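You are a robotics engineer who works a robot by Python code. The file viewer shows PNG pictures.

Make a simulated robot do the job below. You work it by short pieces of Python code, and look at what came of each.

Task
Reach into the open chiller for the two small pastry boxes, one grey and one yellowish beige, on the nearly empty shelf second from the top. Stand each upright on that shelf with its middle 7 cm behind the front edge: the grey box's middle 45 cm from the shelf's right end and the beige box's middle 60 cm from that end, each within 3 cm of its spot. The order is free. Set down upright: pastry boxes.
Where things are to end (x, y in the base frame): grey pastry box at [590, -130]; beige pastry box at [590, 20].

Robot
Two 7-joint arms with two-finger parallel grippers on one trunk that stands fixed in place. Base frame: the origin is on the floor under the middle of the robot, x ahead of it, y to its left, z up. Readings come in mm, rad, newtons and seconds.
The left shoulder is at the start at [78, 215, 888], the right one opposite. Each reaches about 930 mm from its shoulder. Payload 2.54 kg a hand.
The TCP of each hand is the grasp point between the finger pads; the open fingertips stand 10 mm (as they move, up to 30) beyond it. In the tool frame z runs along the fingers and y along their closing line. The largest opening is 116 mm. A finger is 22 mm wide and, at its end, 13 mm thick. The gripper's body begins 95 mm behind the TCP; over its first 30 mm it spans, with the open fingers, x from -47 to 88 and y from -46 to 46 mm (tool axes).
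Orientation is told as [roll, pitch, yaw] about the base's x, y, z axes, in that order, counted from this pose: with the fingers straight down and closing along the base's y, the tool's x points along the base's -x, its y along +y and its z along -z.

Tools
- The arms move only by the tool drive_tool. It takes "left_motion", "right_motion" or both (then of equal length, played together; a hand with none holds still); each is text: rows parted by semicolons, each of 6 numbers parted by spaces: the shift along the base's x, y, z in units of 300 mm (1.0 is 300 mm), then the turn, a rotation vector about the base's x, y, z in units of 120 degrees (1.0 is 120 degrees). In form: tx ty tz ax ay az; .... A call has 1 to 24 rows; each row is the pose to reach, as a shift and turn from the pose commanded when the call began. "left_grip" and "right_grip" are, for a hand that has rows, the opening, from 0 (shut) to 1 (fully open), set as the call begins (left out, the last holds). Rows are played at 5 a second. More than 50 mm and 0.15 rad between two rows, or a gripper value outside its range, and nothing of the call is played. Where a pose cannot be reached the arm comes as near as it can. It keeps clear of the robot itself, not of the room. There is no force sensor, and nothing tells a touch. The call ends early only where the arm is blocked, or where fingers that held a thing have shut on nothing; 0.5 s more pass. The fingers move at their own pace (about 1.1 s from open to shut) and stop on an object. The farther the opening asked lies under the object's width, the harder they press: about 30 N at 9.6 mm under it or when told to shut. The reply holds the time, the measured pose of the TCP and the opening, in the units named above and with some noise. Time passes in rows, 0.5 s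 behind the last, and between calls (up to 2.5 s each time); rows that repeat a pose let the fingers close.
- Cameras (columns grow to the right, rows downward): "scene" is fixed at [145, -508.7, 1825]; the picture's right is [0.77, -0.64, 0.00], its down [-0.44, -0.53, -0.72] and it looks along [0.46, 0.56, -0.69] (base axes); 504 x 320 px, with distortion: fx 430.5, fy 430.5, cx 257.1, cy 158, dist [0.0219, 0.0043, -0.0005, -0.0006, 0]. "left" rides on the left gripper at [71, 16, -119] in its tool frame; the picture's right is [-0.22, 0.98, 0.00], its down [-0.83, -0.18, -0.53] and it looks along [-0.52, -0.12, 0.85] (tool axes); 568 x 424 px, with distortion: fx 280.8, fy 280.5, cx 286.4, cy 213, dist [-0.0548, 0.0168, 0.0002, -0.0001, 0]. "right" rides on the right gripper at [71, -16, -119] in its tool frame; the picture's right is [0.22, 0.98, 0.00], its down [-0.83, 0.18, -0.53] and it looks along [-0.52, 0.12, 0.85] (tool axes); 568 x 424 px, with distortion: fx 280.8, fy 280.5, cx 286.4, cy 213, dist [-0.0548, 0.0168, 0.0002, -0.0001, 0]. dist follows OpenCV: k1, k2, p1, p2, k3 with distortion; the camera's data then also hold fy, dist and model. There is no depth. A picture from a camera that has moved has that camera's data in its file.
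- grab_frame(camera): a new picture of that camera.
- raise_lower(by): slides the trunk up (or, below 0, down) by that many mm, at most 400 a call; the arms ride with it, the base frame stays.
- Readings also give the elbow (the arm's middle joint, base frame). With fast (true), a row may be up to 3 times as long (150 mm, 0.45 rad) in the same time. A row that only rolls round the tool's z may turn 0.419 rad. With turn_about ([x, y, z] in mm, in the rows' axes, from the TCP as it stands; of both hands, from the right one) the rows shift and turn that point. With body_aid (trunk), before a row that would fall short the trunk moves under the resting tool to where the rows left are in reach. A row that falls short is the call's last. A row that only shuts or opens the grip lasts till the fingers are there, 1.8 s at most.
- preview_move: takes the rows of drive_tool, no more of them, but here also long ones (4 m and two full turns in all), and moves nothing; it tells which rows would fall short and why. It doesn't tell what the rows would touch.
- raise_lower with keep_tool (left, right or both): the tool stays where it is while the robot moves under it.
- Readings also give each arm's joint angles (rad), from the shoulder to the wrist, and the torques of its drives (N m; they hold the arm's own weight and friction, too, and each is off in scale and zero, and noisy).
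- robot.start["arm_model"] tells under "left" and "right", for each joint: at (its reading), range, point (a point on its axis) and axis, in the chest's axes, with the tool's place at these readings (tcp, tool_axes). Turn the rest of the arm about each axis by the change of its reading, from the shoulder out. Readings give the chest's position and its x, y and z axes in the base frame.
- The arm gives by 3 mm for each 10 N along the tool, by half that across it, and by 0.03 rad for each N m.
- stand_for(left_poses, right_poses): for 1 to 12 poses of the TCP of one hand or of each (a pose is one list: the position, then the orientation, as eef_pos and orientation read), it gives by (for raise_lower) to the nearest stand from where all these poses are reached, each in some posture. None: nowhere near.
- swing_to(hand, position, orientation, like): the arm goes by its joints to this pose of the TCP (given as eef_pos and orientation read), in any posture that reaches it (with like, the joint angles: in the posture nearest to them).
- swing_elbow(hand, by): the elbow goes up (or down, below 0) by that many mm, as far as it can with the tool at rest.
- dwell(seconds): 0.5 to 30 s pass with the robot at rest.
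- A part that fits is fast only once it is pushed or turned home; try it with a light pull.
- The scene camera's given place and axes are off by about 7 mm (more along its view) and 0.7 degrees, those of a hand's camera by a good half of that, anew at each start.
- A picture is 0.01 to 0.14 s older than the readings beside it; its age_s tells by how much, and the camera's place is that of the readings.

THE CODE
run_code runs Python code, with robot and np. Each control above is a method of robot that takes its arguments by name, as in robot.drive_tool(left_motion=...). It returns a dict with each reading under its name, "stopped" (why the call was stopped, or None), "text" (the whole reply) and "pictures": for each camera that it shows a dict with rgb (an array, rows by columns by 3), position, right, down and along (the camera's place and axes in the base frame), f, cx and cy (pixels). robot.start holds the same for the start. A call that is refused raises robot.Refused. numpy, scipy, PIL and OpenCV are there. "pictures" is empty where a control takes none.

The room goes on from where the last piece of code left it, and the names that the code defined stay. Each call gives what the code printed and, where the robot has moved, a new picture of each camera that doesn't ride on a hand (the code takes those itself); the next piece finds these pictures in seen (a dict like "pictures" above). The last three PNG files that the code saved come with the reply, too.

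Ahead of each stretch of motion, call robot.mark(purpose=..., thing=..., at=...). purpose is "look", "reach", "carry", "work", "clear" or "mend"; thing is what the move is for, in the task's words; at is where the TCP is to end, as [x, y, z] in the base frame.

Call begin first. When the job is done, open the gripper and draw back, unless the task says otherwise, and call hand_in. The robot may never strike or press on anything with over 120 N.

Request:
begin()

```text
The code runs in /workdir/runs/start0.
time: 0.0
left_eef_pos: [467.0, 215.3, 1125.1]
left_orientation: [0.003, 0.002, 0.003]
left_width: 116.1
left_joint angles: [2.843, 0.377, -2.414, 1.087, 2.611, -2.011, 0.431]
left_joint torques: [10.36, -1.53, 3.92, -6.09, 0.02, 0.17, 0.09]
left_elbow: [190.3, 329.8, 1200.3]
right_eef_pos: [467.2, -214.5, 1125.7]
right_orientation: [-0.001, -0.001, 0.0]
right_width: 115.9
right_joint angles: [2.843, 0.375, -2.416, 1.087, 2.613, -2.011, 0.429]
right_joint torques: [7.77, -1.89, 3.27, -4.27, 0.03, -0.02, -0.03]
right_elbow: [188.4, -333.5, 1201.1]
trunk travel left (down, up): [-125.0, 164.0]
chest position: [47.8, -0.4, 888.9]
chest axes: [[1.0, 0.0, 0.0], [0.0, 1.0, 0.0], [0.0, 0.0, 1.0]]
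at 0 s; pictures: scene
```

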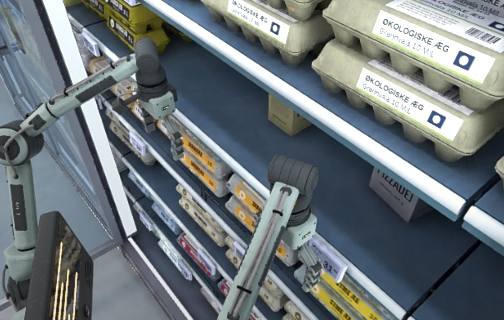

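```python
from PIL import Image
import cv2, json
print({k:v for k,v in robot.start.items() if k not in('pictures','text')})
P={}
for c in ['scene','left','right']:
    r=robot.grab_frame(camera=c)
    p=r['pictures'][c]; P[c]=p
    print(c,{k:v for k,v in p.items() if k!='rgb'})
    im=Image.fromarray(p['rgb']); s=3 if c=='scene' else 2
    im.resize((im.width*s,im.height*s),Image.LANCZOS).save(c+'.png')
```

```text
{'stopped': None, 'time': 0.0, 'left_eef_pos': [467.0, 215.3, 1125.1], 'left_orientation': [0.003, 0.002, 0.003], 'left_width': 116.1, 'left_joint angles': [2.843, 0.377, -2.414, 1.087, 2.611, -2.011, 0.431], 'left_joint torques': [10.36, -1.53, 3.92, -6.09, 0.02, 0.17, 0.09], 'left_elbow': [190.3, 329.8, 1200.3], 'right_eef_pos': [467.2, -214.5, 1125.7], 'right_orientation': [-0.001, -0.001, 0.0], 'right_width': 115.9, 'right_joint angles': [2.843, 0.375, -2.416, 1.087, 2.613, -2.011, 0.429], 'right_joint torques': [7.77, -1.89, 3.27, -4.27, 0.03, -0.02, -0.03], 'right_elbow': [188.4, -333.5, 1201.1], 'trunk travel left (down, up)': [-125.0, 164.0], 'chest position': [47.8, -0.4, 888.9], 'chest axes': [[1.0, 0.0, 0.0], [0.0, 1.0, 0.0], [0.0, 0.0, 1.0]], 'arm_model': {'left': {'at': [2.84262, 0.37647, -2.41362, 1.08664, 2.61084, -2.0101, 0.43057], 'range': [[-1.15192, 2.96706], [-0.40143, 2.56563], [-2.56563, 2.56563], [0.03491, 2.51327], [-2.86234, 2.86234], [-2.00713, 2.00713], [-3.00197, 3.00197]], 'point': [[30.0, 150.6, 0.0], [30.0, 215.0, 0.0], [58.8, 253.6, 93.3], [141.6, 331.3, 311.3], [228.6, 302.6, 373.3], [418.8, 215.5, 471.8], [418.9, 215.5, 416.8]], 'axis': [[0.0, -1.0, 0.0], [-0.9556, 0.0, 0.2946], [-0.274, -0.3676, -0.8887], [0.555, 0.6942, -0.4582], [-0.8227, 0.3766, -0.426], [-0.4164, -0.9092, 0.0003], [-0.0006, 0.0006, 1.0]], 'slides': [False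, False, False, False, False, False, False], 'tcp': [419.0, 215.4, 236.8], 'tool_axes': [[-1.0, -0.0012, -0.0006], [-0.0012, 1.0, -0.0006], [0.0006, -0.0006, -1.0]]}, 'right': {'at': [2.84297, 0.37594, -2.41501, 1.08664, 2.61206, -2.0101, 0.43022], 'range': [[-1.15192, 2.96706], [-0.40143, 2.56563], [-2.56563, 2.56563], [0.03491, 2.51327], [-2.86234, 2.86234], [-2.00713, 2.00713], [-3.00197, 3.00197]], 'point': [[30.0, -150.6, 0.0], [30.0, -215.0, 0.0], [58.7, -253.6, 93.3], [141.5, -331.2, 311.4], [228.6, -302.5, 373.3], [418.9, -215.6, 471.7], [418.9, -215.5, 416.7]], 'axis': [[0.0, -1.0, 0.0], [0.9557, 0.0, -0.2942], [0.2737, -0.3672, 0.889], [-0.5542, 0.6952, 0.4578], [0.8232, 0.376, 0.4255], [0.4158, -0.9094, -0.0008], [-0.0001, 0.0008, -1.0]], 'slides': [False, False, False, False, False, False, False], 'tcp': [418.9, -215.4, 236.7], 'tool_axes': [[-1.0, 0.0013, 0.0001], [0.0013, 1.0, 0.0008], [-0.0001, 0.0008, -1.0]]}}}
scene {'position': array([ 145. , -508.7, 1825. ]), 'right': array([ 0.7714, -0.6364,  0.    ]), 'down': array([-0.4385, -0.5315, -0.7248]), 'along': array([ 0.4612,  0.5591, -0.689 ]), 'f': 430.5, 'cx': 257.1, 'cy': 158.0, 'fy': 430.5, 'dist': array([ 0.0219,  0.0043, -0.0005, -0.0006,  0.    ]), 'model': 'radial', 'age_s': 0.039}
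left {'position': array([ 396. ,  232.5, 1243.5]), 'right': array([ 2.140e-01,  9.769e-01, -2.000e-04]), 'down': array([ 0.8249, -0.1806,  0.5358]), 'along': array([ 0.5233, -0.1148, -0.8444]), 'f': 280.8, 'cx': 286.4, 'cy': 213.0, 'fy': 280.5, 'dist': array([-0.0548,  0.0168,  0.0002, -0.0001,  0.    ]), 'model': 'radial', 'age_s': 0.04}
right {'position': array([ 396. , -230.6, 1243. ]), 'right': array([-2.143e-01,  9.768e-01, -8.000e-04]), 'down': array([0.8261, 0.1818, 0.5334]), 'along': array([ 0.5212,  0.1137, -0.8458]), 'f': 280.8, 'cx': 286.4, 'cy': 213.0, 'fy': 280.5, 'dist': array([-0.0548,  0.0168,  0.0002, -0.0001,  0.    ]), 'model': 'radial', 'age_s': 0.037}
at 0 s; pictures: scene.png, left.png, right.png
```

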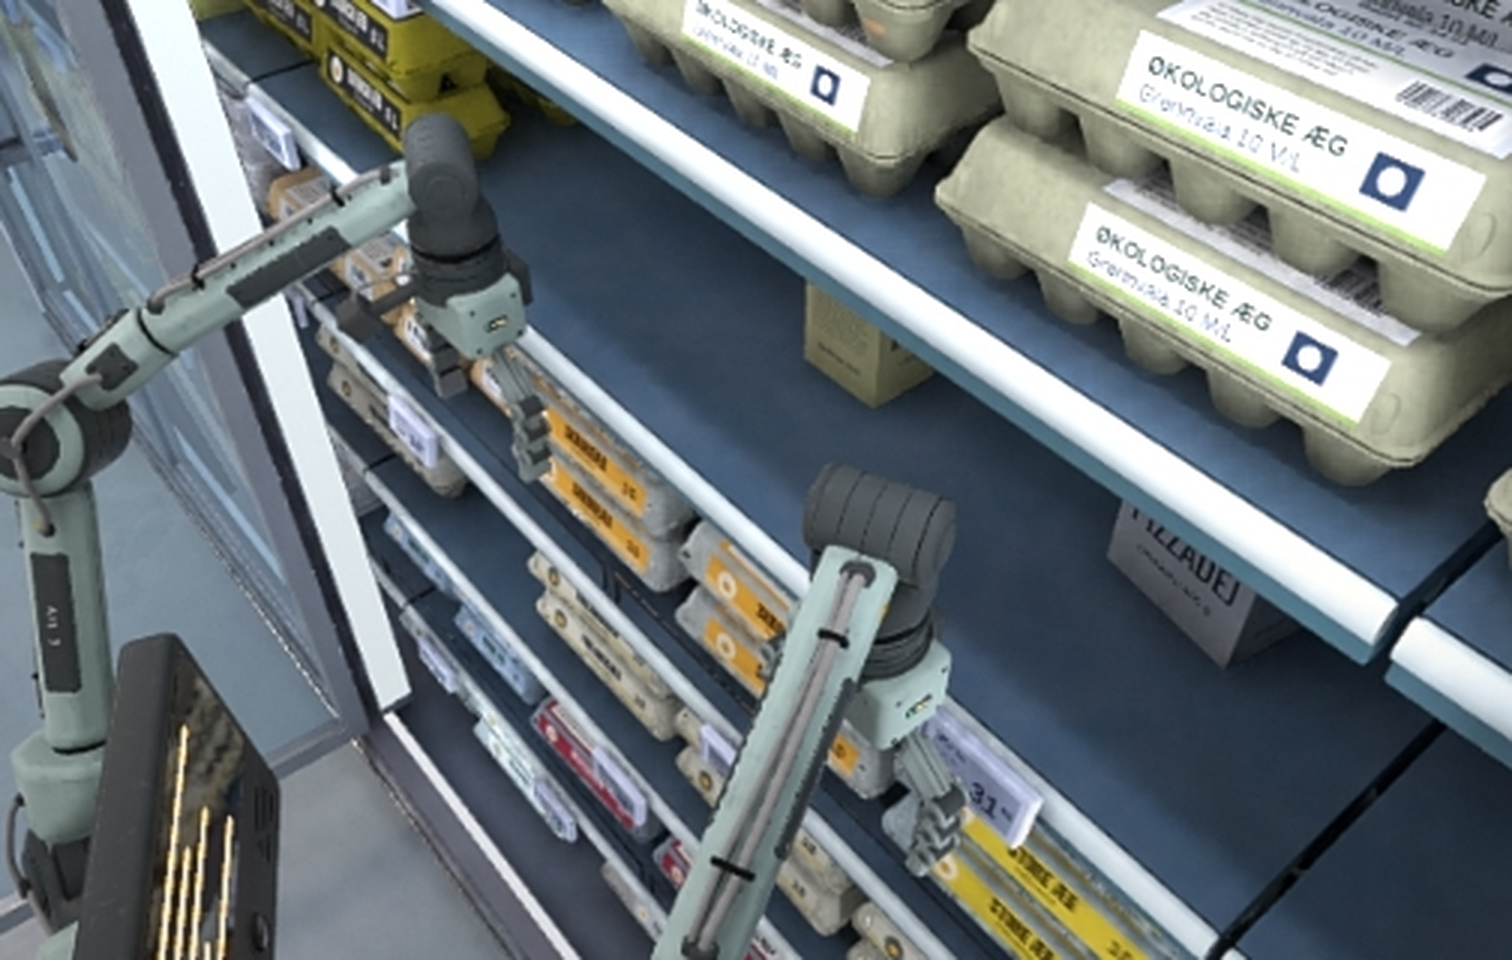

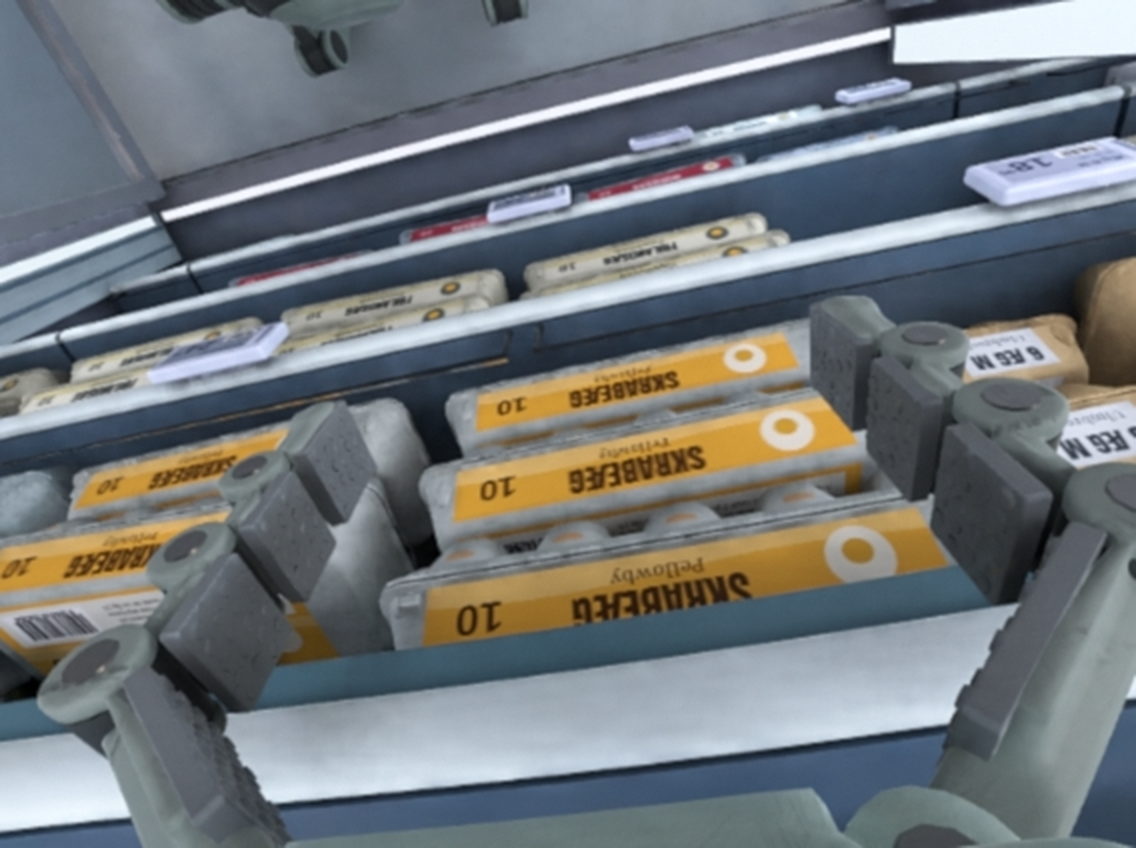

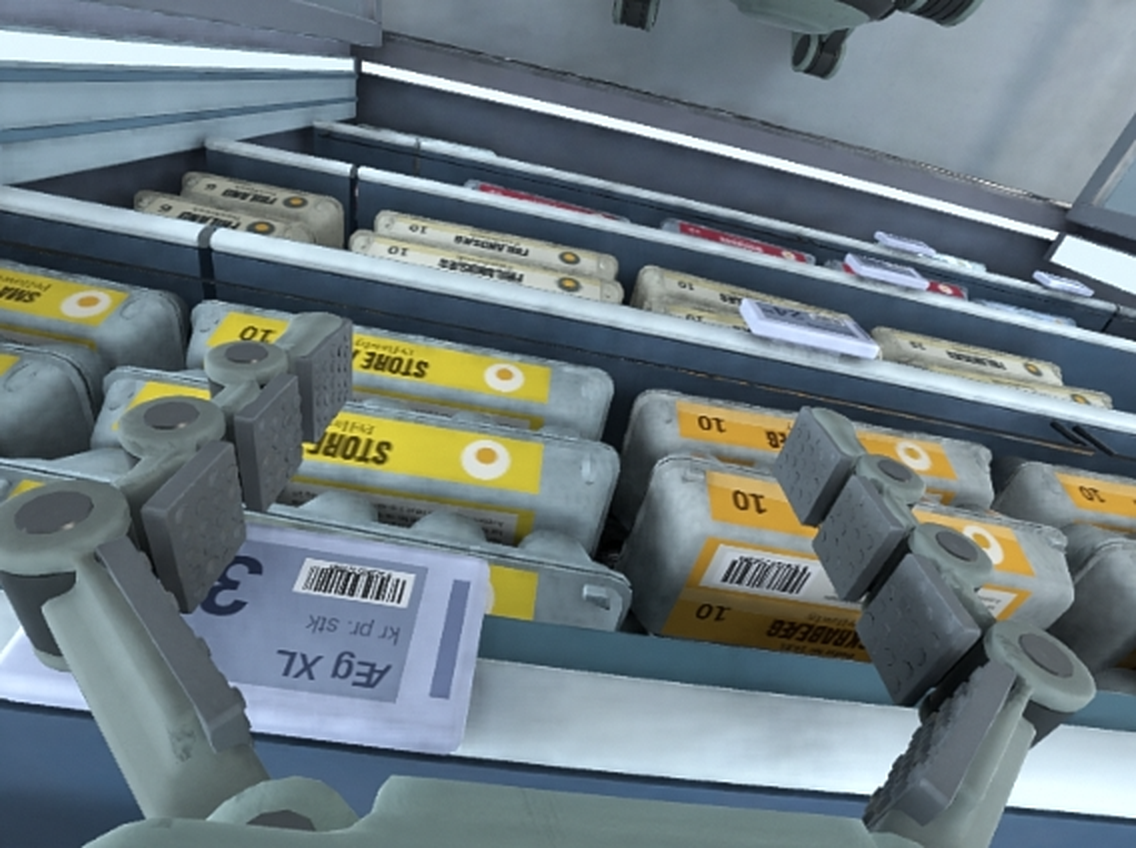

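```python
def ray(p,u,v):
    K=np.array([[p['f'],0,p['cx']],[0,p['fy'],p['cy']],[0,0,1]])
    n=cv2.undistortPoints(np.array([[[u,v]]],float),K,np.array(p['dist']))[0,0]
    d=n[0]*np.array(p['right'])+n[1]*np.array(p['down'])+np.array(p['along'])
    return np.array(p['position'],float),d/np.linalg.norm(d)
def hit(p,u,v,ax,val,s=1):
    o,d=ray(p,(u+.5)/s-.5,(v+.5)/s-.5); return o+d*(val-o[ax])/d[ax]
def proj(p,X):
    X=np.atleast_2d(np.array(X,float))-p['position']
    c=np.stack([X@p['right'],X@p['down'],X@p['along']],1)
    K=np.array([[p['f'],0,p['cx']],[0,p['fy'],p['cy']],[0,0,1]])
    return cv2.projectPoints(c,np.zeros(3),np.zeros(3),K,np.array(p['dist']))[0][:,0]
def crop(p,box,s,name):
    im=Image.fromarray(p['rgb']).crop(box); im=im.resize((im.width*s,im.height*s),Image.BICUBIC); im.save(name)
np.set_printoptions(precision=1,suppress=True)
S=P['scene']
print('target rail back edge', [hit(S,u,v,0,520,3) for u,v in [(600,393),(700,477),(1200,922)]])
print('target rail front/white lower', [hit(S,u,v,0,520,3) for u,v in [(600,418),(700,503),(1200,955)]])
print('top rail', [hit(S,u,v,0,520,3) for u,v in [(700,137),(1000,337),(1390,600)]])
print('top rail white low', [hit(S,u,v,0,520,3) for u,v in [(700,171),(1000,380),(1370,648)]])
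print('top rail teal low', [hit(S,u,v,0,520,3) for u,v in [(700,200),(1000,415),(1362,664)]])
L=P['left'];R=P['right']
for nm,(u,v) in dict(back=(600,772),whitelow=(600,665),teal=(600,623)).items(): print('L',nm,ray(L,u/2,v/2),hit(L,u,v,0,520,2))
for nm,(u,v) in dict(back=(600,766),whitelow=(600,672),teal=(600,630)).items(): print('R',nm,ray(R,u/2,v/2),hit(R,u,v,0,520,2))
def xz(p1,uv1,s1,p2,uv2,s2):
    o1,d1=ray(p1,(uv1[0]+.5)/s1-.5,(uv1[1]+.5)/s1-.5);o2,d2=ray(p2,(uv2[0]+.5)/s2-.5,(uv2[1]+.5)/s2-.5)
    t=np.linalg.solve(np.array([d1[[0,2]],-d2[[0,2]]]).T,(o2-o1)[[0,2]]); return o1+t[0]*d1
print(xz(S,(700,477),3,L,(600,772),2),xz(S,(700,503),3,L,(600,665),2))
print(xz(S,(700,477),3,R,(600,766),2),xz(S,(700,503),3,R,(600,672),2))
crop(S,(250,75,340,150),10,'a.png');crop(S,(355,150,455,235),10,'b.png')
```

```text
target rail back edge [array([ 520. ,  149.3, 1200.6]), array([ 520. ,   24.9, 1204.9]), array([ 520. , -398.4, 1201.3])]
target rail front/white lower [array([ 520. ,  153.9, 1172.7]), array([ 520. ,   26.6, 1178.1]), array([ 520. , -405.3, 1176.3])]
top rail [array([ 520. ,    7.7, 1473.2]), array([ 520. , -215.4, 1468.8]), array([ 520., -411., 1463.])]
top rail white low [array([ 520. ,    9.1, 1451.8]), array([ 520. , -219.1, 1446.2]), array([ 520. , -412.3, 1436.4])]
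top rail teal low [array([ 520. ,   10.3, 1432.7]), array([ 520. , -222.3, 1427. ]), array([ 520. , -412.3, 1426.6])]
L back (array([ 396. ,  232.5, 1243.5]), array([ 0.9, -0.2, -0.4])) [ 520.   211.2 1183.6]
L whitelow (array([ 396. ,  232.5, 1243.5]), array([ 0.8, -0.1, -0.6])) [ 520.   212.2 1157.7]
L teal (array([ 396. ,  232.5, 1243.5]), array([ 0.8, -0.1, -0.6])) [ 520.   212.7 1144.9]
R back (array([ 396. , -230.6, 1243. ]), array([ 0.9,  0.2, -0.4])) [ 520.  -197.4 1180.1]
R whitelow (array([ 396. , -230.6, 1243. ]), array([ 0.8,  0.2, -0.6])) [ 520.  -196.5 1156.6]
R teal (array([ 396. , -230.6, 1243. ]), array([ 0.8,  0.2, -0.6])) [ 520.  -196.  1143.7]
[ 538.2   50.9 1174.8] [ 539.8   54.9 1144. ]
[ 541.6   55.7 1169.2] [ 540.9   56.4 1142.1]
at 0 s; pictures: a.png, b.png
```

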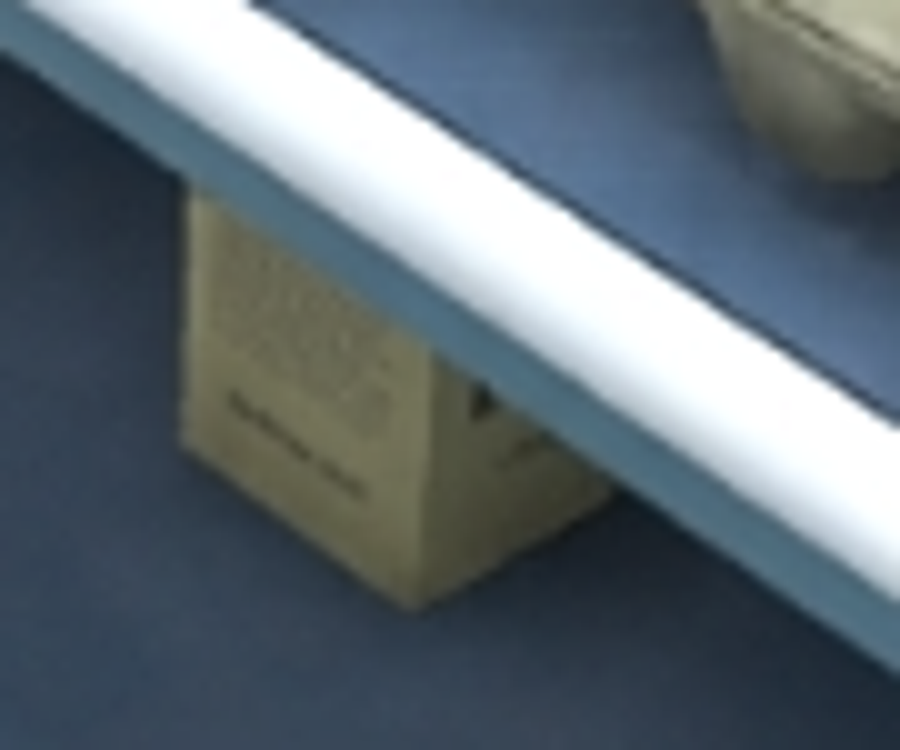

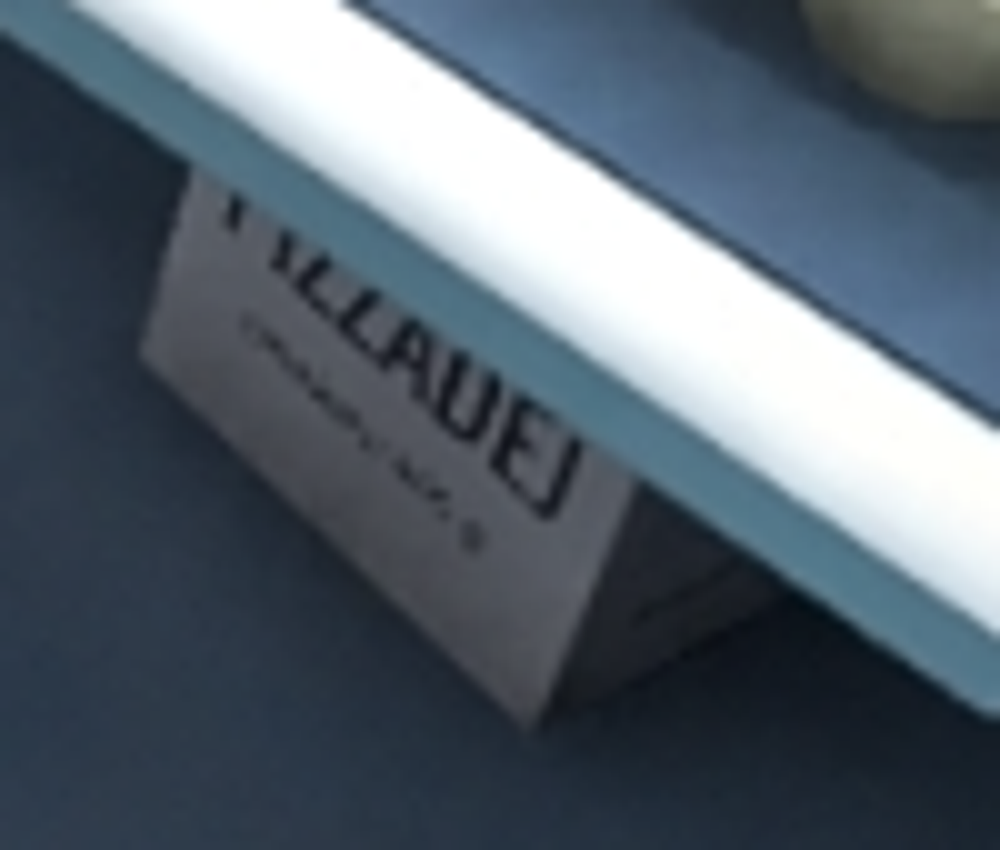

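```python
for z in (1160,1175):
  print('z',z)
  print('beige',[hit(S,2500+u,750+v,2,z,10) for u,v in [(182,443),(418,612),(615,492)]])
  print('grey',[hit(S,3550+u,1500+v,2,z,10) for u,v in [(140,352),(530,732),(790,590)]])
  print('split',[hit(S,u,v,2,z,3) for u,v in [(1225,935),(1440,720)]])
  print('yellow eggs',[hit(S,u,v,2,z,3) for u,v in [(480,158),(570,125),(395,150)]])
for z in (1430,1450,1470): print('top split',[hit(S,u,v,2,z,3) for u,v in [(1410,605),(1490,530)]])
print('door post',hit(S,385,715,2,100,3),hit(S,385,715,2,200,3),hit(L,893,45,2,100,2),hit(L,893,45,2,200,2),hit(R,1058,250,2,100,2),hit(R,1058,250,2,200,2))
print('right post',hit(R,358,68,2,100,2),hit(R,358,68,2,200,2))
from scipy.spatial.transform import Rotation as Ro
R0=np.diag([-1.,1,-1])
def Rof(o): return Ro.from_euler('xyz',o).as_matrix()@R0
def oof(Rm): return Ro.from_matrix(Rm@R0.T).as_euler('xyz')
print(Rof([0,-np.pi/2,0]))
```

```text
z 1160
beige [array([ 700.1,  122.8, 1160. ]), array([ 701.5,   38.3, 1160. ]), array([ 769.3,   40.7, 1160. ])]
grey [array([ 718.9, -181.2, 1160. ]), array([ 698.8, -294.1, 1160. ]), array([ 768. , -305.2, 1160. ])]
split [array([ 549.1, -404.3, 1160. ]), array([ 769.1, -402.6, 1160. ])]
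yellow eggs [array([ 657.7,  573.5, 1160. ]), array([ 764.3,  573. , 1160. ]), array([ 599.4,  641.3, 1160. ])]
z 1175
beige [array([ 687.6,  108.5, 1175. ]), array([ 688.9,   26. , 1175. ]), array([ 755.2,   28.3, 1175. ])]
grey [array([ 706. , -188.6, 1175. ]), array([ 686.3, -298.9, 1175. ]), array([ 754. , -309.8, 1175. ])]
split [array([ 540. , -406.6, 1175. ]), array([ 755., -405., 1175.])]
yellow eggs [array([ 646.1,  549.1, 1175. ]), array([ 750.3,  548.6, 1175. ]), array([ 589.1,  615.4, 1175. ])]
top split [array([ 558. , -408.6, 1430. ]), array([ 621.7, -407.2, 1430. ])]
top split [array([ 537. , -413.6, 1450. ]), array([ 597.6, -412.3, 1450. ])]
top split [array([ 516.1, -418.7, 1470. ]), array([ 573.4, -417.4, 1470. ])]
door post [457.9 854.9 100. ] [439.7 775.8 200. ] [459.9 783.3 100. ] [454.3 735.1 200. ] [462.6 809.8 100. ] [456.7 718.8 200. ]
right post [ 456.4 -603.7  100. ] [ 451.1 -571.   200. ]
[[-0.  0.  1.]
 [ 0.  1.  0.]
 [-1.  0. -0.]]
at 0 s; pictures: none, as the robot has not moved
```

```python
AM=robot.start['arm_model']
def fk(h,q,chest):
    m=AM[h]; T=np.eye(4); pts=[]
    for i in range(7):
        a=np.array(m['axis'][i]);a/=np.linalg.norm(a);p=np.array(m['point'][i])
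        pts.append(T[:3,:3]@p+T[:3,3]+chest)
        Rm=Ro.from_rotvec(a*(q[i]-m['at'][i])).as_matrix(); A=np.eye(4);A[:3,:3]=Rm;A[:3,3]=p-Rm@p
        T=T@A
    return T[:3,:3]@np.array(m['tcp'])+T[:3,3]+chest, T[:3,:3]@np.array(m['tool_axes']).T, np.array(pts)
def Rhand(yaw,tilt,camup=False):
    Rm=Ro.from_euler('z',yaw,degrees=True).as_matrix()@Ro.from_euler('y',-(90-tilt),degrees=True).as_matrix()@R0
    return Rm@np.diag([-1.,-1,1]) if camup else Rm
def rows(p0,Rm0,poses):
    return '; '.join(' '.join('%.5f'%x for x in np.r_[(np.array(p)-p0)/300,Ro.from_matrix(Rm@Rm0.T).as_rotvec()/np.radians(120)]) for p,Rm in poses)
cur={'left':(np.array([467.,215.3,1125.5]),R0.copy()),'right':(np.array([467.,-215.,1125.5]),R0.copy())}
for cu in (False,True):
  for tilt in (10,25):
    ps=[([450,190,1200],Rhand(0,65)),([470,130,1250],Rhand(0,tilt+10)),([540,72,1255],Rhand(0,tilt,cu)),([740,72,1245],Rhand(0,tilt,cu)),([580,20,1250],Rhand(0,tilt,cu)),([480,20,1260],Rhand(0,tilt,cu))]
    print(cu,tilt,robot.preview_move(left_motion=rows(*cur['left'],ps))['text'])
for yaw in (-10,50,60,70,80):
  for cu,tilt in ((True,5),(False,22)):
    print(yaw,cu,robot.stand_for(right_poses=[[738,-262,1240]+list(oof(Rhand(yaw,tilt,cu)))])['text'])
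```

```text
False 10 every row is in reach
False 25 every row is in reach
True 10 every row is in reach
True 25 every row is in reach
-10 True by: 100.0
-10 False by: 100.0
50 True by: 100.0
50 False by: None
60 True by: None
60 False by: None
70 True by: None
70 False by: None
80 True by: None
80 False by: None
at 0 s; pictures: scene
```

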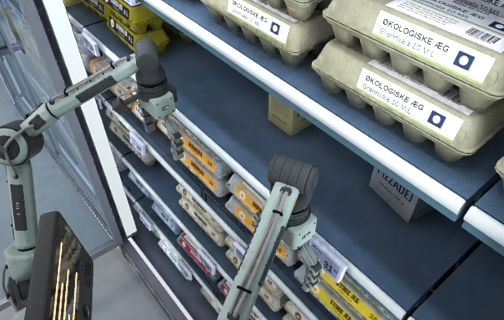

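```python
from scipy.interpolate import PchipInterpolator
def path(p0,Rm0,wps,step=42,ang=0.13,n=None):
    Ps=[np.array(p0,float)]+[np.array(w[0],float) for w in wps]; Rs=[Rm0]+[w[1] for w in wps]
    rv=np.array([Ro.from_matrix(r@Rm0.T).as_rotvec() for r in Rs])
    c=[0]
    for i in range(1,len(Ps)): c.append(c[-1]+max(np.linalg.norm(Ps[i]-Ps[i-1])/step,Ro.from_matrix(Rs[i]@Rs[i-1].T).magnitude()/ang,1e-3))
    f=PchipInterpolator(c,np.c_[np.array(Ps),rv]); t=np.linspace(0,c[-1],400); X=f(t); RR=Ro.from_rotvec(X[:,3:])
    d=np.maximum(np.linalg.norm(np.diff(X[:,:3],axis=0),axis=1)/step,(RR[1:]*RR[:-1].inv()).magnitude()/ang); s=np.r_[0,np.cumsum(d)]
    if n is None: n=max(2,int(np.ceil(s[-1]+0.8)))
    w=np.ones(n); w[0]=w[-1]=0.6; ss=np.cumsum(w)/w.sum()*s[-1]
    Y=f(np.interp(ss,s,t))
    return [(y[:3],Ro.from_rotvec(y[3:]).as_matrix()@Rm0) for y in Y]
last=None
def show(r,hs=('left','right')):
    print('t',r['time'],'stopped',r['stopped'],'chest',r['chest position'])
    for h in hs: print(h,r[h+'_eef_pos'],r[h+'_orientation'],'w',r[h+'_width'],'q',r[h+'_joint angles'],'elbow',r[h+'_elbow'],'tau',r[h+'_joint torques'])
def go(h,wps,grip=None,**k):
    global last
    ps=path(*cur[h],wps,**k); a={h+'_motion':rows(*cur[h],ps)}
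    if grip is not None: a[h+'_grip']=grip
    pv=robot.preview_move(**{h+'_motion':a[h+'_motion']})['text']
    if 'every row is in reach' not in pv: print('NOT MOVED',pv); return None
    last=robot.drive_tool(**a); cur[h]=ps[-1]; print(len(ps),'rows'); show(last,(h,)); return last
def snap(c,name=None,s=2,flip=False):
    p=robot.grab_frame(camera=c)['pictures'][c]; im=Image.fromarray(p['rgb']); im=im.resize((im.width*s,im.height*s),Image.LANCZOS)
    im.save((name or c)+'.png'); return p
robot.mark(purpose='reach',thing='beige pastry box',at=[540,72,1265])
go('left',[([466,160,1215],Rhand(0,55)),([540,72,1265],Rhand(0,22))])
L1=snap('left')
```

```text
10 rows
t 2.5 stopped None chest [47.7, -0.4, 888.5]
left [540.4, 72.1, 1265.0] [-0.011, -1.186, 0.007] w 116.1 q [2.69, 0.443, -1.618, 1.445, 1.522, -1.485, 1.007] elbow [221.7, 344.1, 1179.6] tau [9.74, 1.61, 5.18, -5.74, -1.23, 1.11, 0.07]
at 2 s; pictures: scene, left.png
```

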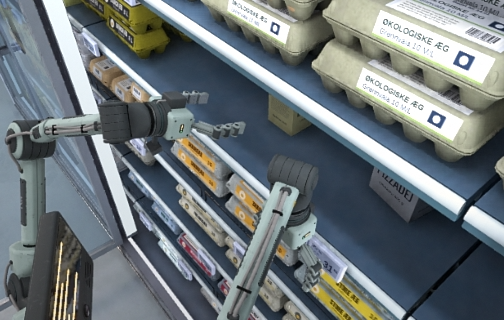

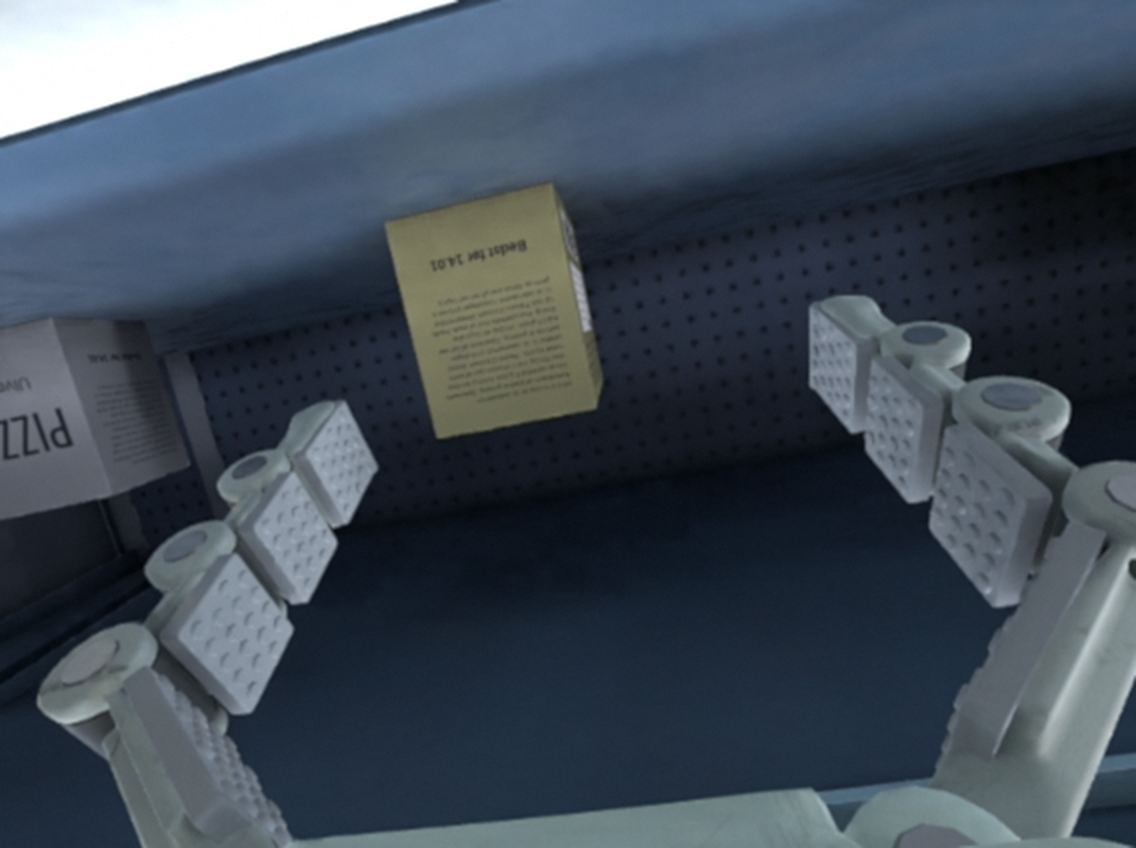

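```python
def tri(*obs):
    A=np.zeros((3,3));b=np.zeros(3);rs=[]
    for p,u,v,s in obs:
        o,d=ray(p,(u+.5)/s-.5,(v+.5)/s-.5);M=np.eye(3)-np.outer(d,d);A+=M;b+=M@o;rs.append((o,M))
    X=np.linalg.solve(A,b);return X,[round(float(np.linalg.norm(M@(X-o))),1) for o,M in rs]
print('beige FL',tri((S,2682,1193,10),(L1,552,183,2)))
print('beige FR',tri((S,2918,1362,10),(L1,386,222,2)))
print('grey FL',tri((S,3690,1852,10),(L1,51,318,2)))
print('rail back',xz(S,(700,477),3,L1,(230,72),2),xz(L,(600,772),2,L1,(230,72),2))
for z in (1165,1170,1175):
    print(z,'beige',[hit(L1,u,v,2,z,2) for u,v in [(552,183),(386,222),(572,222)]],'grey',[hit(L1,u,v,2,z,2) for u,v in [(51,318),(145,322)]])
print('tops',[hit(L1,u,v,0,693,2) for u,v in [(597,408),(437,438)]],hit(L1,113,495,0,712,2))
print('top rail', xz(S,(700,200),3,L1,(900,785),2), xz(S,(700,200),3,L1,(1120,790),2),xz(S,(700,171),3,L1,(1120,822),2))
def cropg(p,box,s,name,g=0.6):
    a=(255*(p['rgb']/255.)**g).astype(np.uint8); crop({'rgb':a},box,s,name)
cropg(L1,(180,80,320,230),7,'a.png');cropg(L1,(0,145,120,270),8,'b.png')
```

```text
beige FL (array([ 663.4,   76.5, 1189.5]), [13.8, 13.8])
beige FR (array([ 663.1,   -1.3, 1189.5]), [13.4, 13.4])
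grey FL (array([ 679.9, -204.1, 1189.1]), [11.6, 11.6])
rail back [ 544.9   60.3 1163.8] [ 447.3  223.7 1218.7]
1165 beige [array([ 716. ,   64.1, 1165. ]), array([ 714.8,  -29.7, 1165. ]), array([ 837.3,   64.3, 1165. ])] grey [array([ 742.2, -284.4, 1165. ]), array([ 835.3, -300.1, 1165. ])]
1170 beige [array([ 696.1,   65.6, 1170. ]), array([ 695. ,  -22.3, 1170. ]), array([ 809.6,   65.8, 1170. ])] grey [array([ 720.5, -260.7, 1170. ]), array([ 807.7, -275.3, 1170. ])]
1175 beige [array([ 676.1,   67.1, 1175. ]), array([ 675.1,  -14.8, 1175. ]), array([ 781.9,   67.2, 1175. ])] grey [array([ 698.9, -237. , 1175. ]), array([ 780.1, -250.6, 1175. ])]
tops [array([ 693. ,   66.4, 1285.1]), array([ 693. ,  -21.8, 1285.4])] [ 712.  -249.8 1286.3]
top rail [ 554.5   58.  1396.7] [ 549.5   51.2 1401.8] [ 554.    55.9 1418. ]
at 2 s; pictures: a.png, b.png
```

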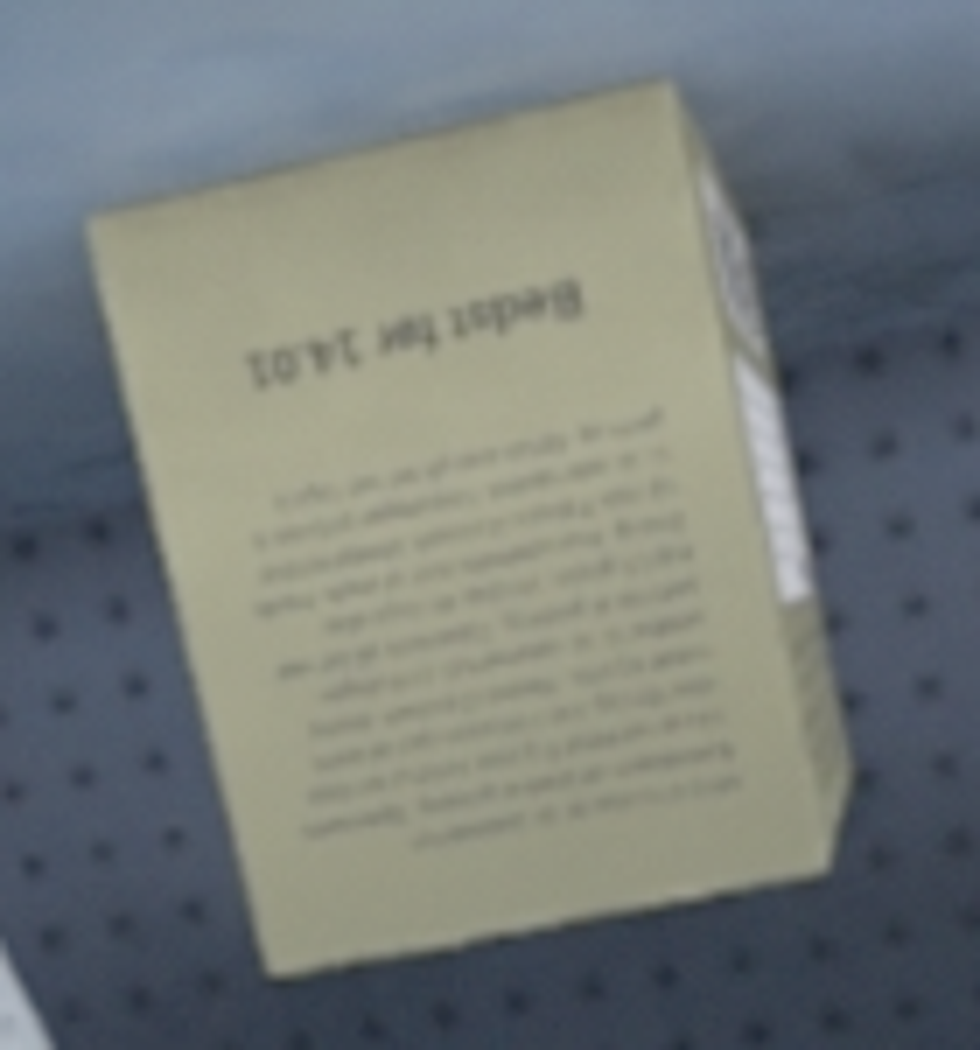

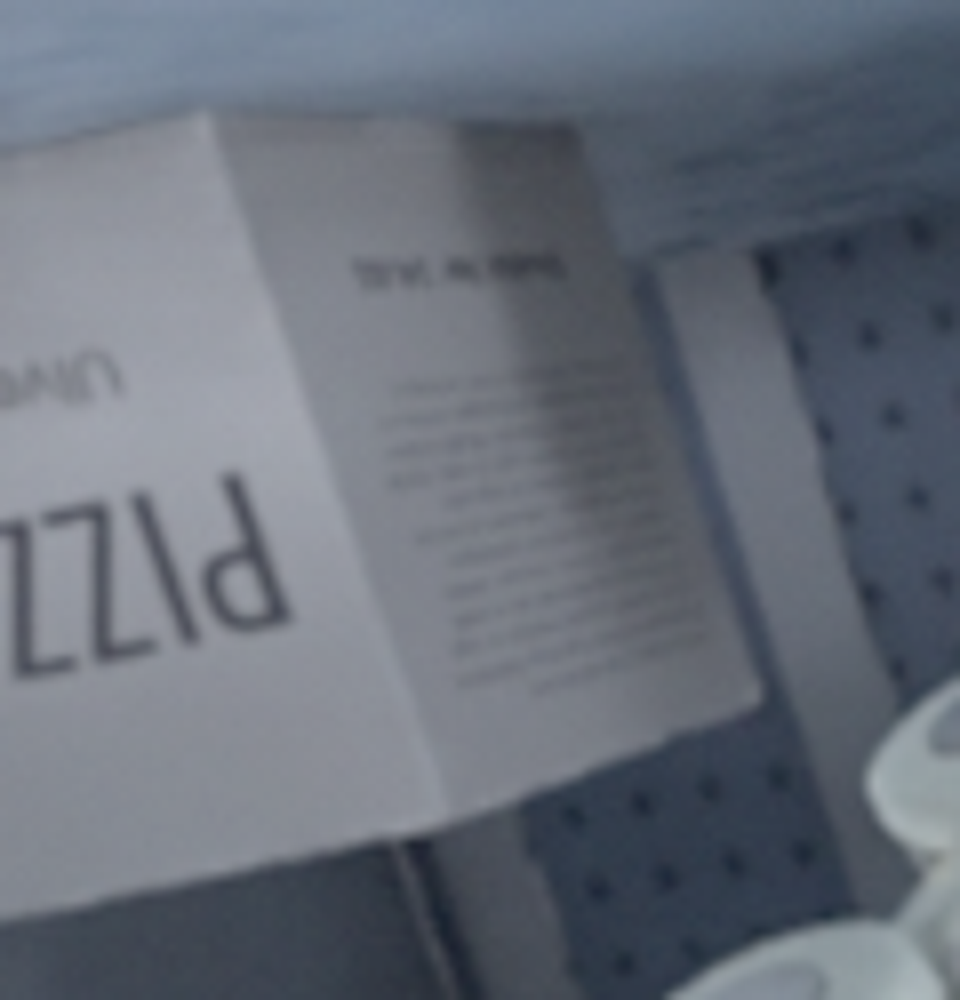

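```python
S1=robot.grab_frame(camera='scene')['pictures']['scene']
p,Rm=cur['left']
tips=[p+Rm@np.array([0,s*64,10]) for s in (1,-1)]
print(proj(S1,tips))
for h in ('left','right'):
    p0=np.array(robot.start[h+'_eef_pos']); print(h,proj(S,[p0+R0@np.array([0,s*64,10]) for s in (1,-1)]))
print('L1 pad tip corners (x2)',(proj(L1,[p+Rm@np.array([x,s*58,10]) for s in (1,-1) for x in (11,-11)])+.5)*2-.5)
cropg(S1,(150,75,260,150),10,'a.png',0.8);cropg(S,(280,220,360,305),10,'b.png',0.8);cropg(S,(125,90,205,170),10,'c.png',0.8)
```

```text
[[211.8 106.7]
 [248.6 136.4]]
left [[155.9 139.8]
 [183.6 167.6]]
right [[267.7 251.8]
 [314.6 299.1]]
L1 pad tip corners (x2) [[801.7 318. ]
 [802.  395.5]
 [355.9 404.5]
 [387.4 469.5]]
at 2 s; pictures: a.png, b.png, c.png
```

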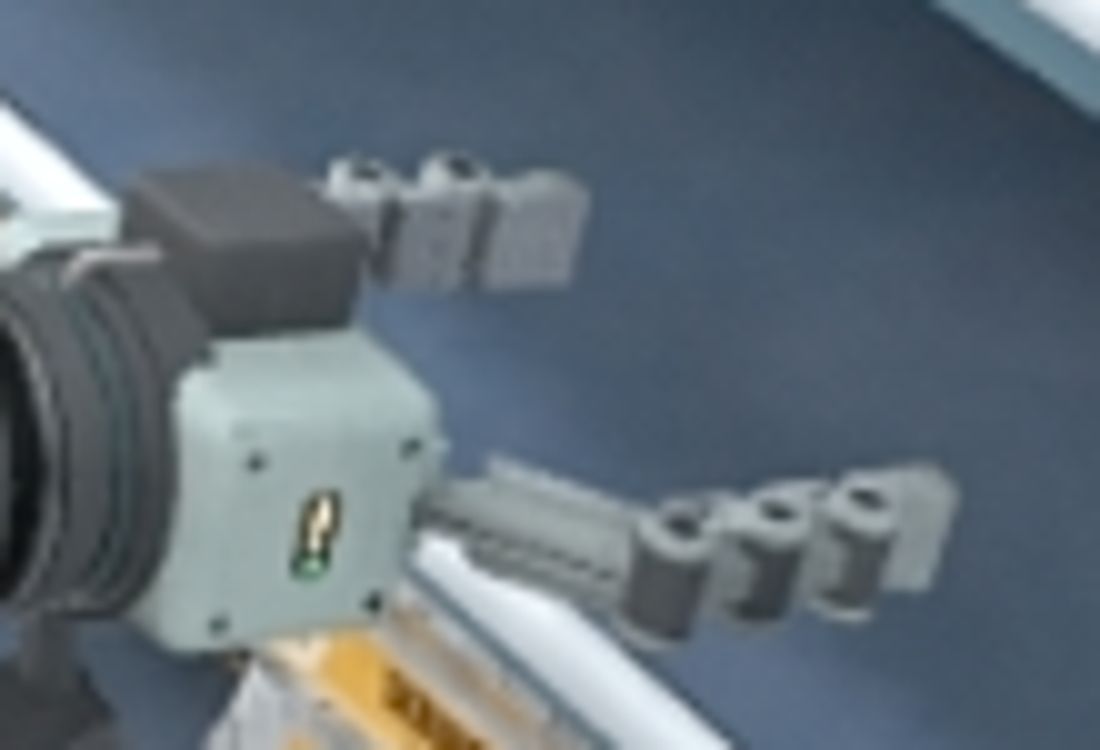

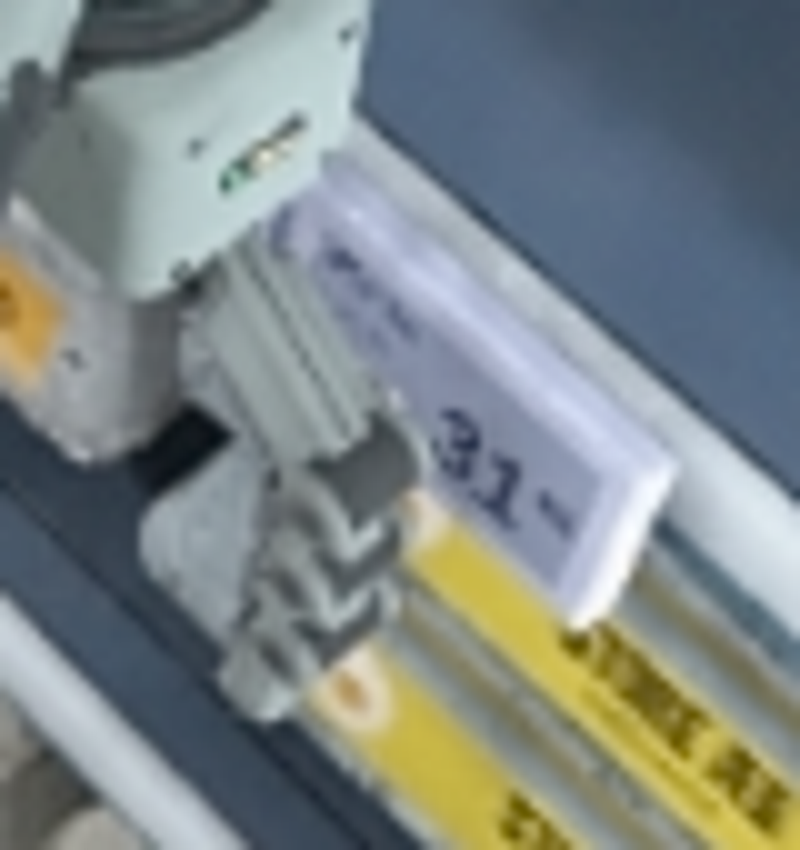

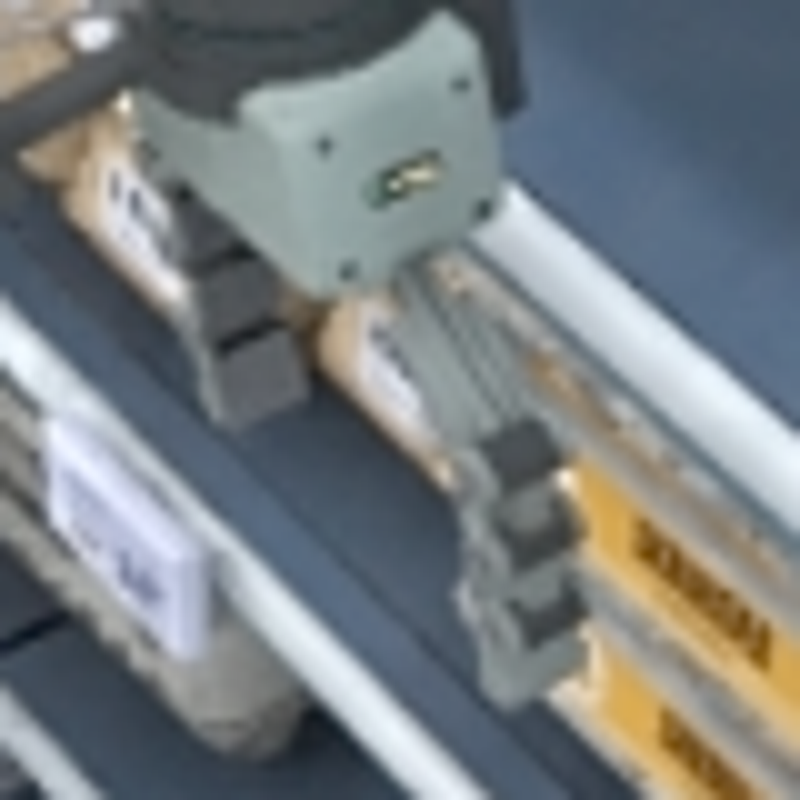

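```python
from scipy.optimize import least_squares
def corr(p,c):
    B=np.array([p['right'],p['down'],p['along']]).T; U,_,Vt=np.linalg.svd(B); B=U@Vt
    B2=B@Ro.from_rotvec(np.radians(c[3:])).as_matrix(); q=dict(p)
    q.update(position=np.array(p['position'])+B@c[:3],right=B2[:,0],down=B2[:,1],along=B2[:,2]); return q
TL0=(np.array([467,215.3,1125.3]),R0);TR0=(np.array([467,-215,1125.5]),R0);TL1=(np.array([540.2,72,1265]),Rhand(0,22))
init=dict(w=60,tz=11,zs=1172,bx=685,by=66,bth=0,bw=85,bd=110,bh=112,gx=705,gy=-240,gth=-10,gw=112,gd=85,gh=112,rx=530,rz=1172,tx=530,tzz=1440,ux=530,uz=1400,wx=520,wz=1150,kx=520,ky=-300,kz=1170)
def bc(v,k,i,j,l): # i: 0 left,1 right; j: 0 front,1 back; l: 0 bottom,1 top
    t=np.radians(v[k+'th']);e=np.array([np.cos(t),np.sin(t),0]);f=np.array([np.sin(t),-np.cos(t),0])
    return np.array([v[k+'x'],v[k+'y'],v['zs']+l*v[k+'h']])+i*v[k+'w']*f+j*v[k+'d']*e
def tp(T,x,s,ex=0): return lambda v:T[0]+T[1]@np.array([x,s*(v['w']+ex),v['tz']])
def B_(k,i,j,l): return lambda v:bc(v,k,i,j,l)
OBS=[(0,S,tp(TL1,-11,1),2088,950,10),(0,S,tp(TL1,11,1),2070,1037,10),(0,S,tp(TL0,11,1),1478,1330,10),(0,S,tp(TL0,-11,1),1556,1298,10),
(0,S,tp(TL1,-11,-1,4),2455,1240,10),(0,S,tp(TL1,11,-1,5),2430,1340,10),(0,S,tp(TR0,11,-1,4),3062,2918,10),(0,S,tp(TL0,11,-1,4),1752,1610,10),
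(1,L1,tp(TL1,11,1),809,305,2),(1,L1,tp(TL1,-11,1),809,388,2),(1,L1,tp(TL1,11,-1),343,402,2),(1,L1,tp(TL1,-11,-1),378,467,2),
(2,R,tp(TR0,11,-1),352,320,2),(2,R,tp(TR0,-11,-1),352,398,2),(2,R,tp(TR0,11,1),803,407,2),(2,R,tp(TR0,-11,1),773,470,2),
(0,S,B_('b',0,0,0),2682,1193,10),(0,S,B_('b',1,0,0),2918,1362,10),(0,S,B_('g',0,0,0),3690,1852,10),(0,S,B_('g',1,0,0),4080,2232,10),
(1,L1,B_('b',0,0,0),1260+673,560+80,7),(1,L1,B_('b',1,0,0),1260+88,560+219,7),(1,L1,B_('b',0,0,1),1260+830,560+870,7),(1,L1,B_('b',1,0,1),1260+270,560+977,7),(1,L1,B_('b',0,1,1),1260+853,560+775,7),
(1,L1,B_('g',0,0,0),205,1160+113,8),(1,L1,B_('g',0,1,0),578,1160+124,8),(1,L1,B_('g',0,0,1),450,1160+826,8),(1,L1,B_('g',0,1,1),763,1160+703,8)]
LIN=[(0,S,'rx','rz',1250+520,900+185,10),(0,S,'rx','rz',1250+795,900+427,10),(0,S,'rx','rz',2800+370,2200+122,10),(0,S,'rx','rz',2800+795,2200+497,10),
(1,L1,'rx','rz',2,139,2),(1,L1,'rx','rz',230,68,2),(1,L1,'rx','rz',450,3,2),(1,L,'rx','rz',600,772,2),(1,L,'rx','rz',290,804,2),(1,L,'rx','rz',940,729,2),
(2,R,'rx','rz',600,766,2),(2,R,'rx','rz',860,792,2),
(0,S,'tx','tzz',2500+252,750+3,10),(0,S,'tx','tzz',2500+897,750+428,10),(0,S,'tx','tzz',3550+345,1500+3,10),(0,S,'tx','tzz',3550+997,1500+430,10),
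(0,S,'ux','uz',2500+185,750+178,10),(0,S,'ux','uz',2500+620,750+487,10),(0,S,'ux','uz',3550+190,1500+168,10),(0,S,'ux','uz',3550+790,1500+585,10),(1,L1,'ux','uz',830,792,2),(1,L1,'ux','uz',1120,757,2)]
def solve():
    ks=list(init)
    def res(x):
        C=x[:18].reshape(3,6);v=dict(zip(ks,x[18:]));r=[]
        for c,p,f,u,w,s in OBS: r+=list((proj(corr(p,C[c]),f(v))[0]-[(u+.5)/s-.5,(w+.5)/s-.5])/0.8)
        for c,p,a,b,u,w,s in LIN:
            o,d=ray(corr(p,C[c]),(u+.5)/s-.5,(w+.5)/s-.5);e=np.array([v[a]-o[0],v[b]-o[2]]);r.append((e[0]*d[2]-e[1]*d[0])/np.linalg.norm(e)*p['f']/1.0)
        r+=list(C[0]/[6,6,10,.7,.7,.7])+list(C[1]/[3,3,4,.4,.4,.4])+list(C[2]/[3,3,4,.4,.4,.4])
        r+=[(v[k]-init[k])/200 for k in ks]
        return np.array(r)
    s=least_squares(res,np.r_[np.zeros(18),[init[k] for k in ks]],loss='soft_l1',diff_step=None,x_scale=1.)
    sd=np.sqrt(np.diag(np.linalg.inv(s.jac.T@s.jac)))
    C=s.x[:18].reshape(3,6);v=dict(zip(ks,s.x[18:]));print(C);print({k:(round(float(v[k]),1),round(float(e),1)) for k,e in zip(ks,sd[18:])});print(s.fun[:2*len(OBS)+len(LIN)]);return C,v
C,V=solve()
for k in 'bg': print(k,(bc(V,k,0,0,0)+bc(V,k,1,1,1))/2)
```

```text
[[-2.  -5.  -0.7 -1.5  0.7  0.4]
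 [ 0.4  1.2  5.3 -0.2  0.1  0.3]
 [-1.3 -0.  -0.9 -0.2 -0.1  0.4]]
{'w': (58.5, 0.5), 'tz': (9.3, 1.4), 'zs': (1180.8, 1.5), 'bx': (668.9, 2.2), 'by': (68.5, 0.7), 'bth': (-0.1, 0.7), 'bw': (79.1, 0.9), 'bd': (117.5, 13.1), 'bh': (103.2, 1.1), 'gx': (686.5, 2.1), 'gy': (-216.2, 2.0), 'gth': (-9.2, 1.3), 'gw': (107.2, 2.2), 'gd': (76.4, 3.1), 'gh': (103.2, 1.2), 'rx': (527.8, 2.3), 'rz': (1178.1, 1.6), 'tx': (534.3, 142.2), 'tzz': (1444.3, 140.7), 'ux': (547.6, 1.7), 'uz': (1387.6, 1.5), 'wx': (520.0, 200.0), 'wz': (1150.0, 200.0), 'kx': (520.0, 200.0), 'ky': (-300.0, 200.0), 'kz': (1170.0, 200.0)}
[ 0.9 -0.5  0.2 -0.   0.5  1.3  0.5  0.5 -0.3 -1.6 -0.6 -2.  -0.3  0.3
 -0.4 -0.4  0.6  1.   0.4 -0.1 -0.4 -1.  -1.1  0.6  0.4 -0.   0.2 -0.4
  0.2 -0.7 -1.2  0.5  0.2 -0.1 -0.2  0.6 -0.1  0.6  0.1 -0.1 -0.1 -0.1
 -0.2  0.4  0.1  0.1  0.3 -0.2  0.   0.  -0.1 -0.2  0.1  0.4  0.2 -0.3
 -0.1  0.3  0.3  0.3 -0.1 -0.2  0.1 -0.3 -0.2  0.3  0.3  0.7 -1.1 -0.1
  0.1 -0.   0.  -0.1  0.3 -0.1 -0.1 -0.  -0.   0. ]
b [ 727.6   28.8 1232.4]
g [ 715.7 -275.1 1232.4]
at 2 s; pictures: none, as the robot has not moved
```

```python
Sc=corr(S,C[0])
def toolpt(T,u,v,s,y):
    o,d=ray(Sc,(u+.5)/s-.5,(v+.5)/s-.5);o=T[1].T@(o-T[0]);d=T[1].T@d;return o+d*(y-o[1])/d[1]
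for y in (15,20,25):
    print(y,[toolpt(TL1,1500+u,750+v,10,sg*y) for u,v,sg in [(275,165,1),(365,235,-1),(125,185,1),(210,245,-1)]])
cropg(S1,(80,80,200,190),9,'a.png',0.7);cropg(S,(100,30,190,130),9,'b.png',0.7)
```

```text
15 [array([ -47.1,   15. , -110.1]), array([ -48.3,  -15. , -110.5]), array([ -44.8,   15. , -141.9]), array([ -48.6,  -15. , -143.9])]
20 [array([ -44.3,   20. , -106.1]), array([ -51.2,  -20. , -114.7]), array([ -42. ,   20. , -138.3]), array([ -51.5,  -20. , -147.7])]
25 [array([ -41.5,   25. , -102.2]), array([ -54.1,  -25. , -118.8]), array([ -39.2,   25. , -134.6]), array([ -54.4,  -25. , -151.6])]
at 2 s; pictures: a.png, b.png
```

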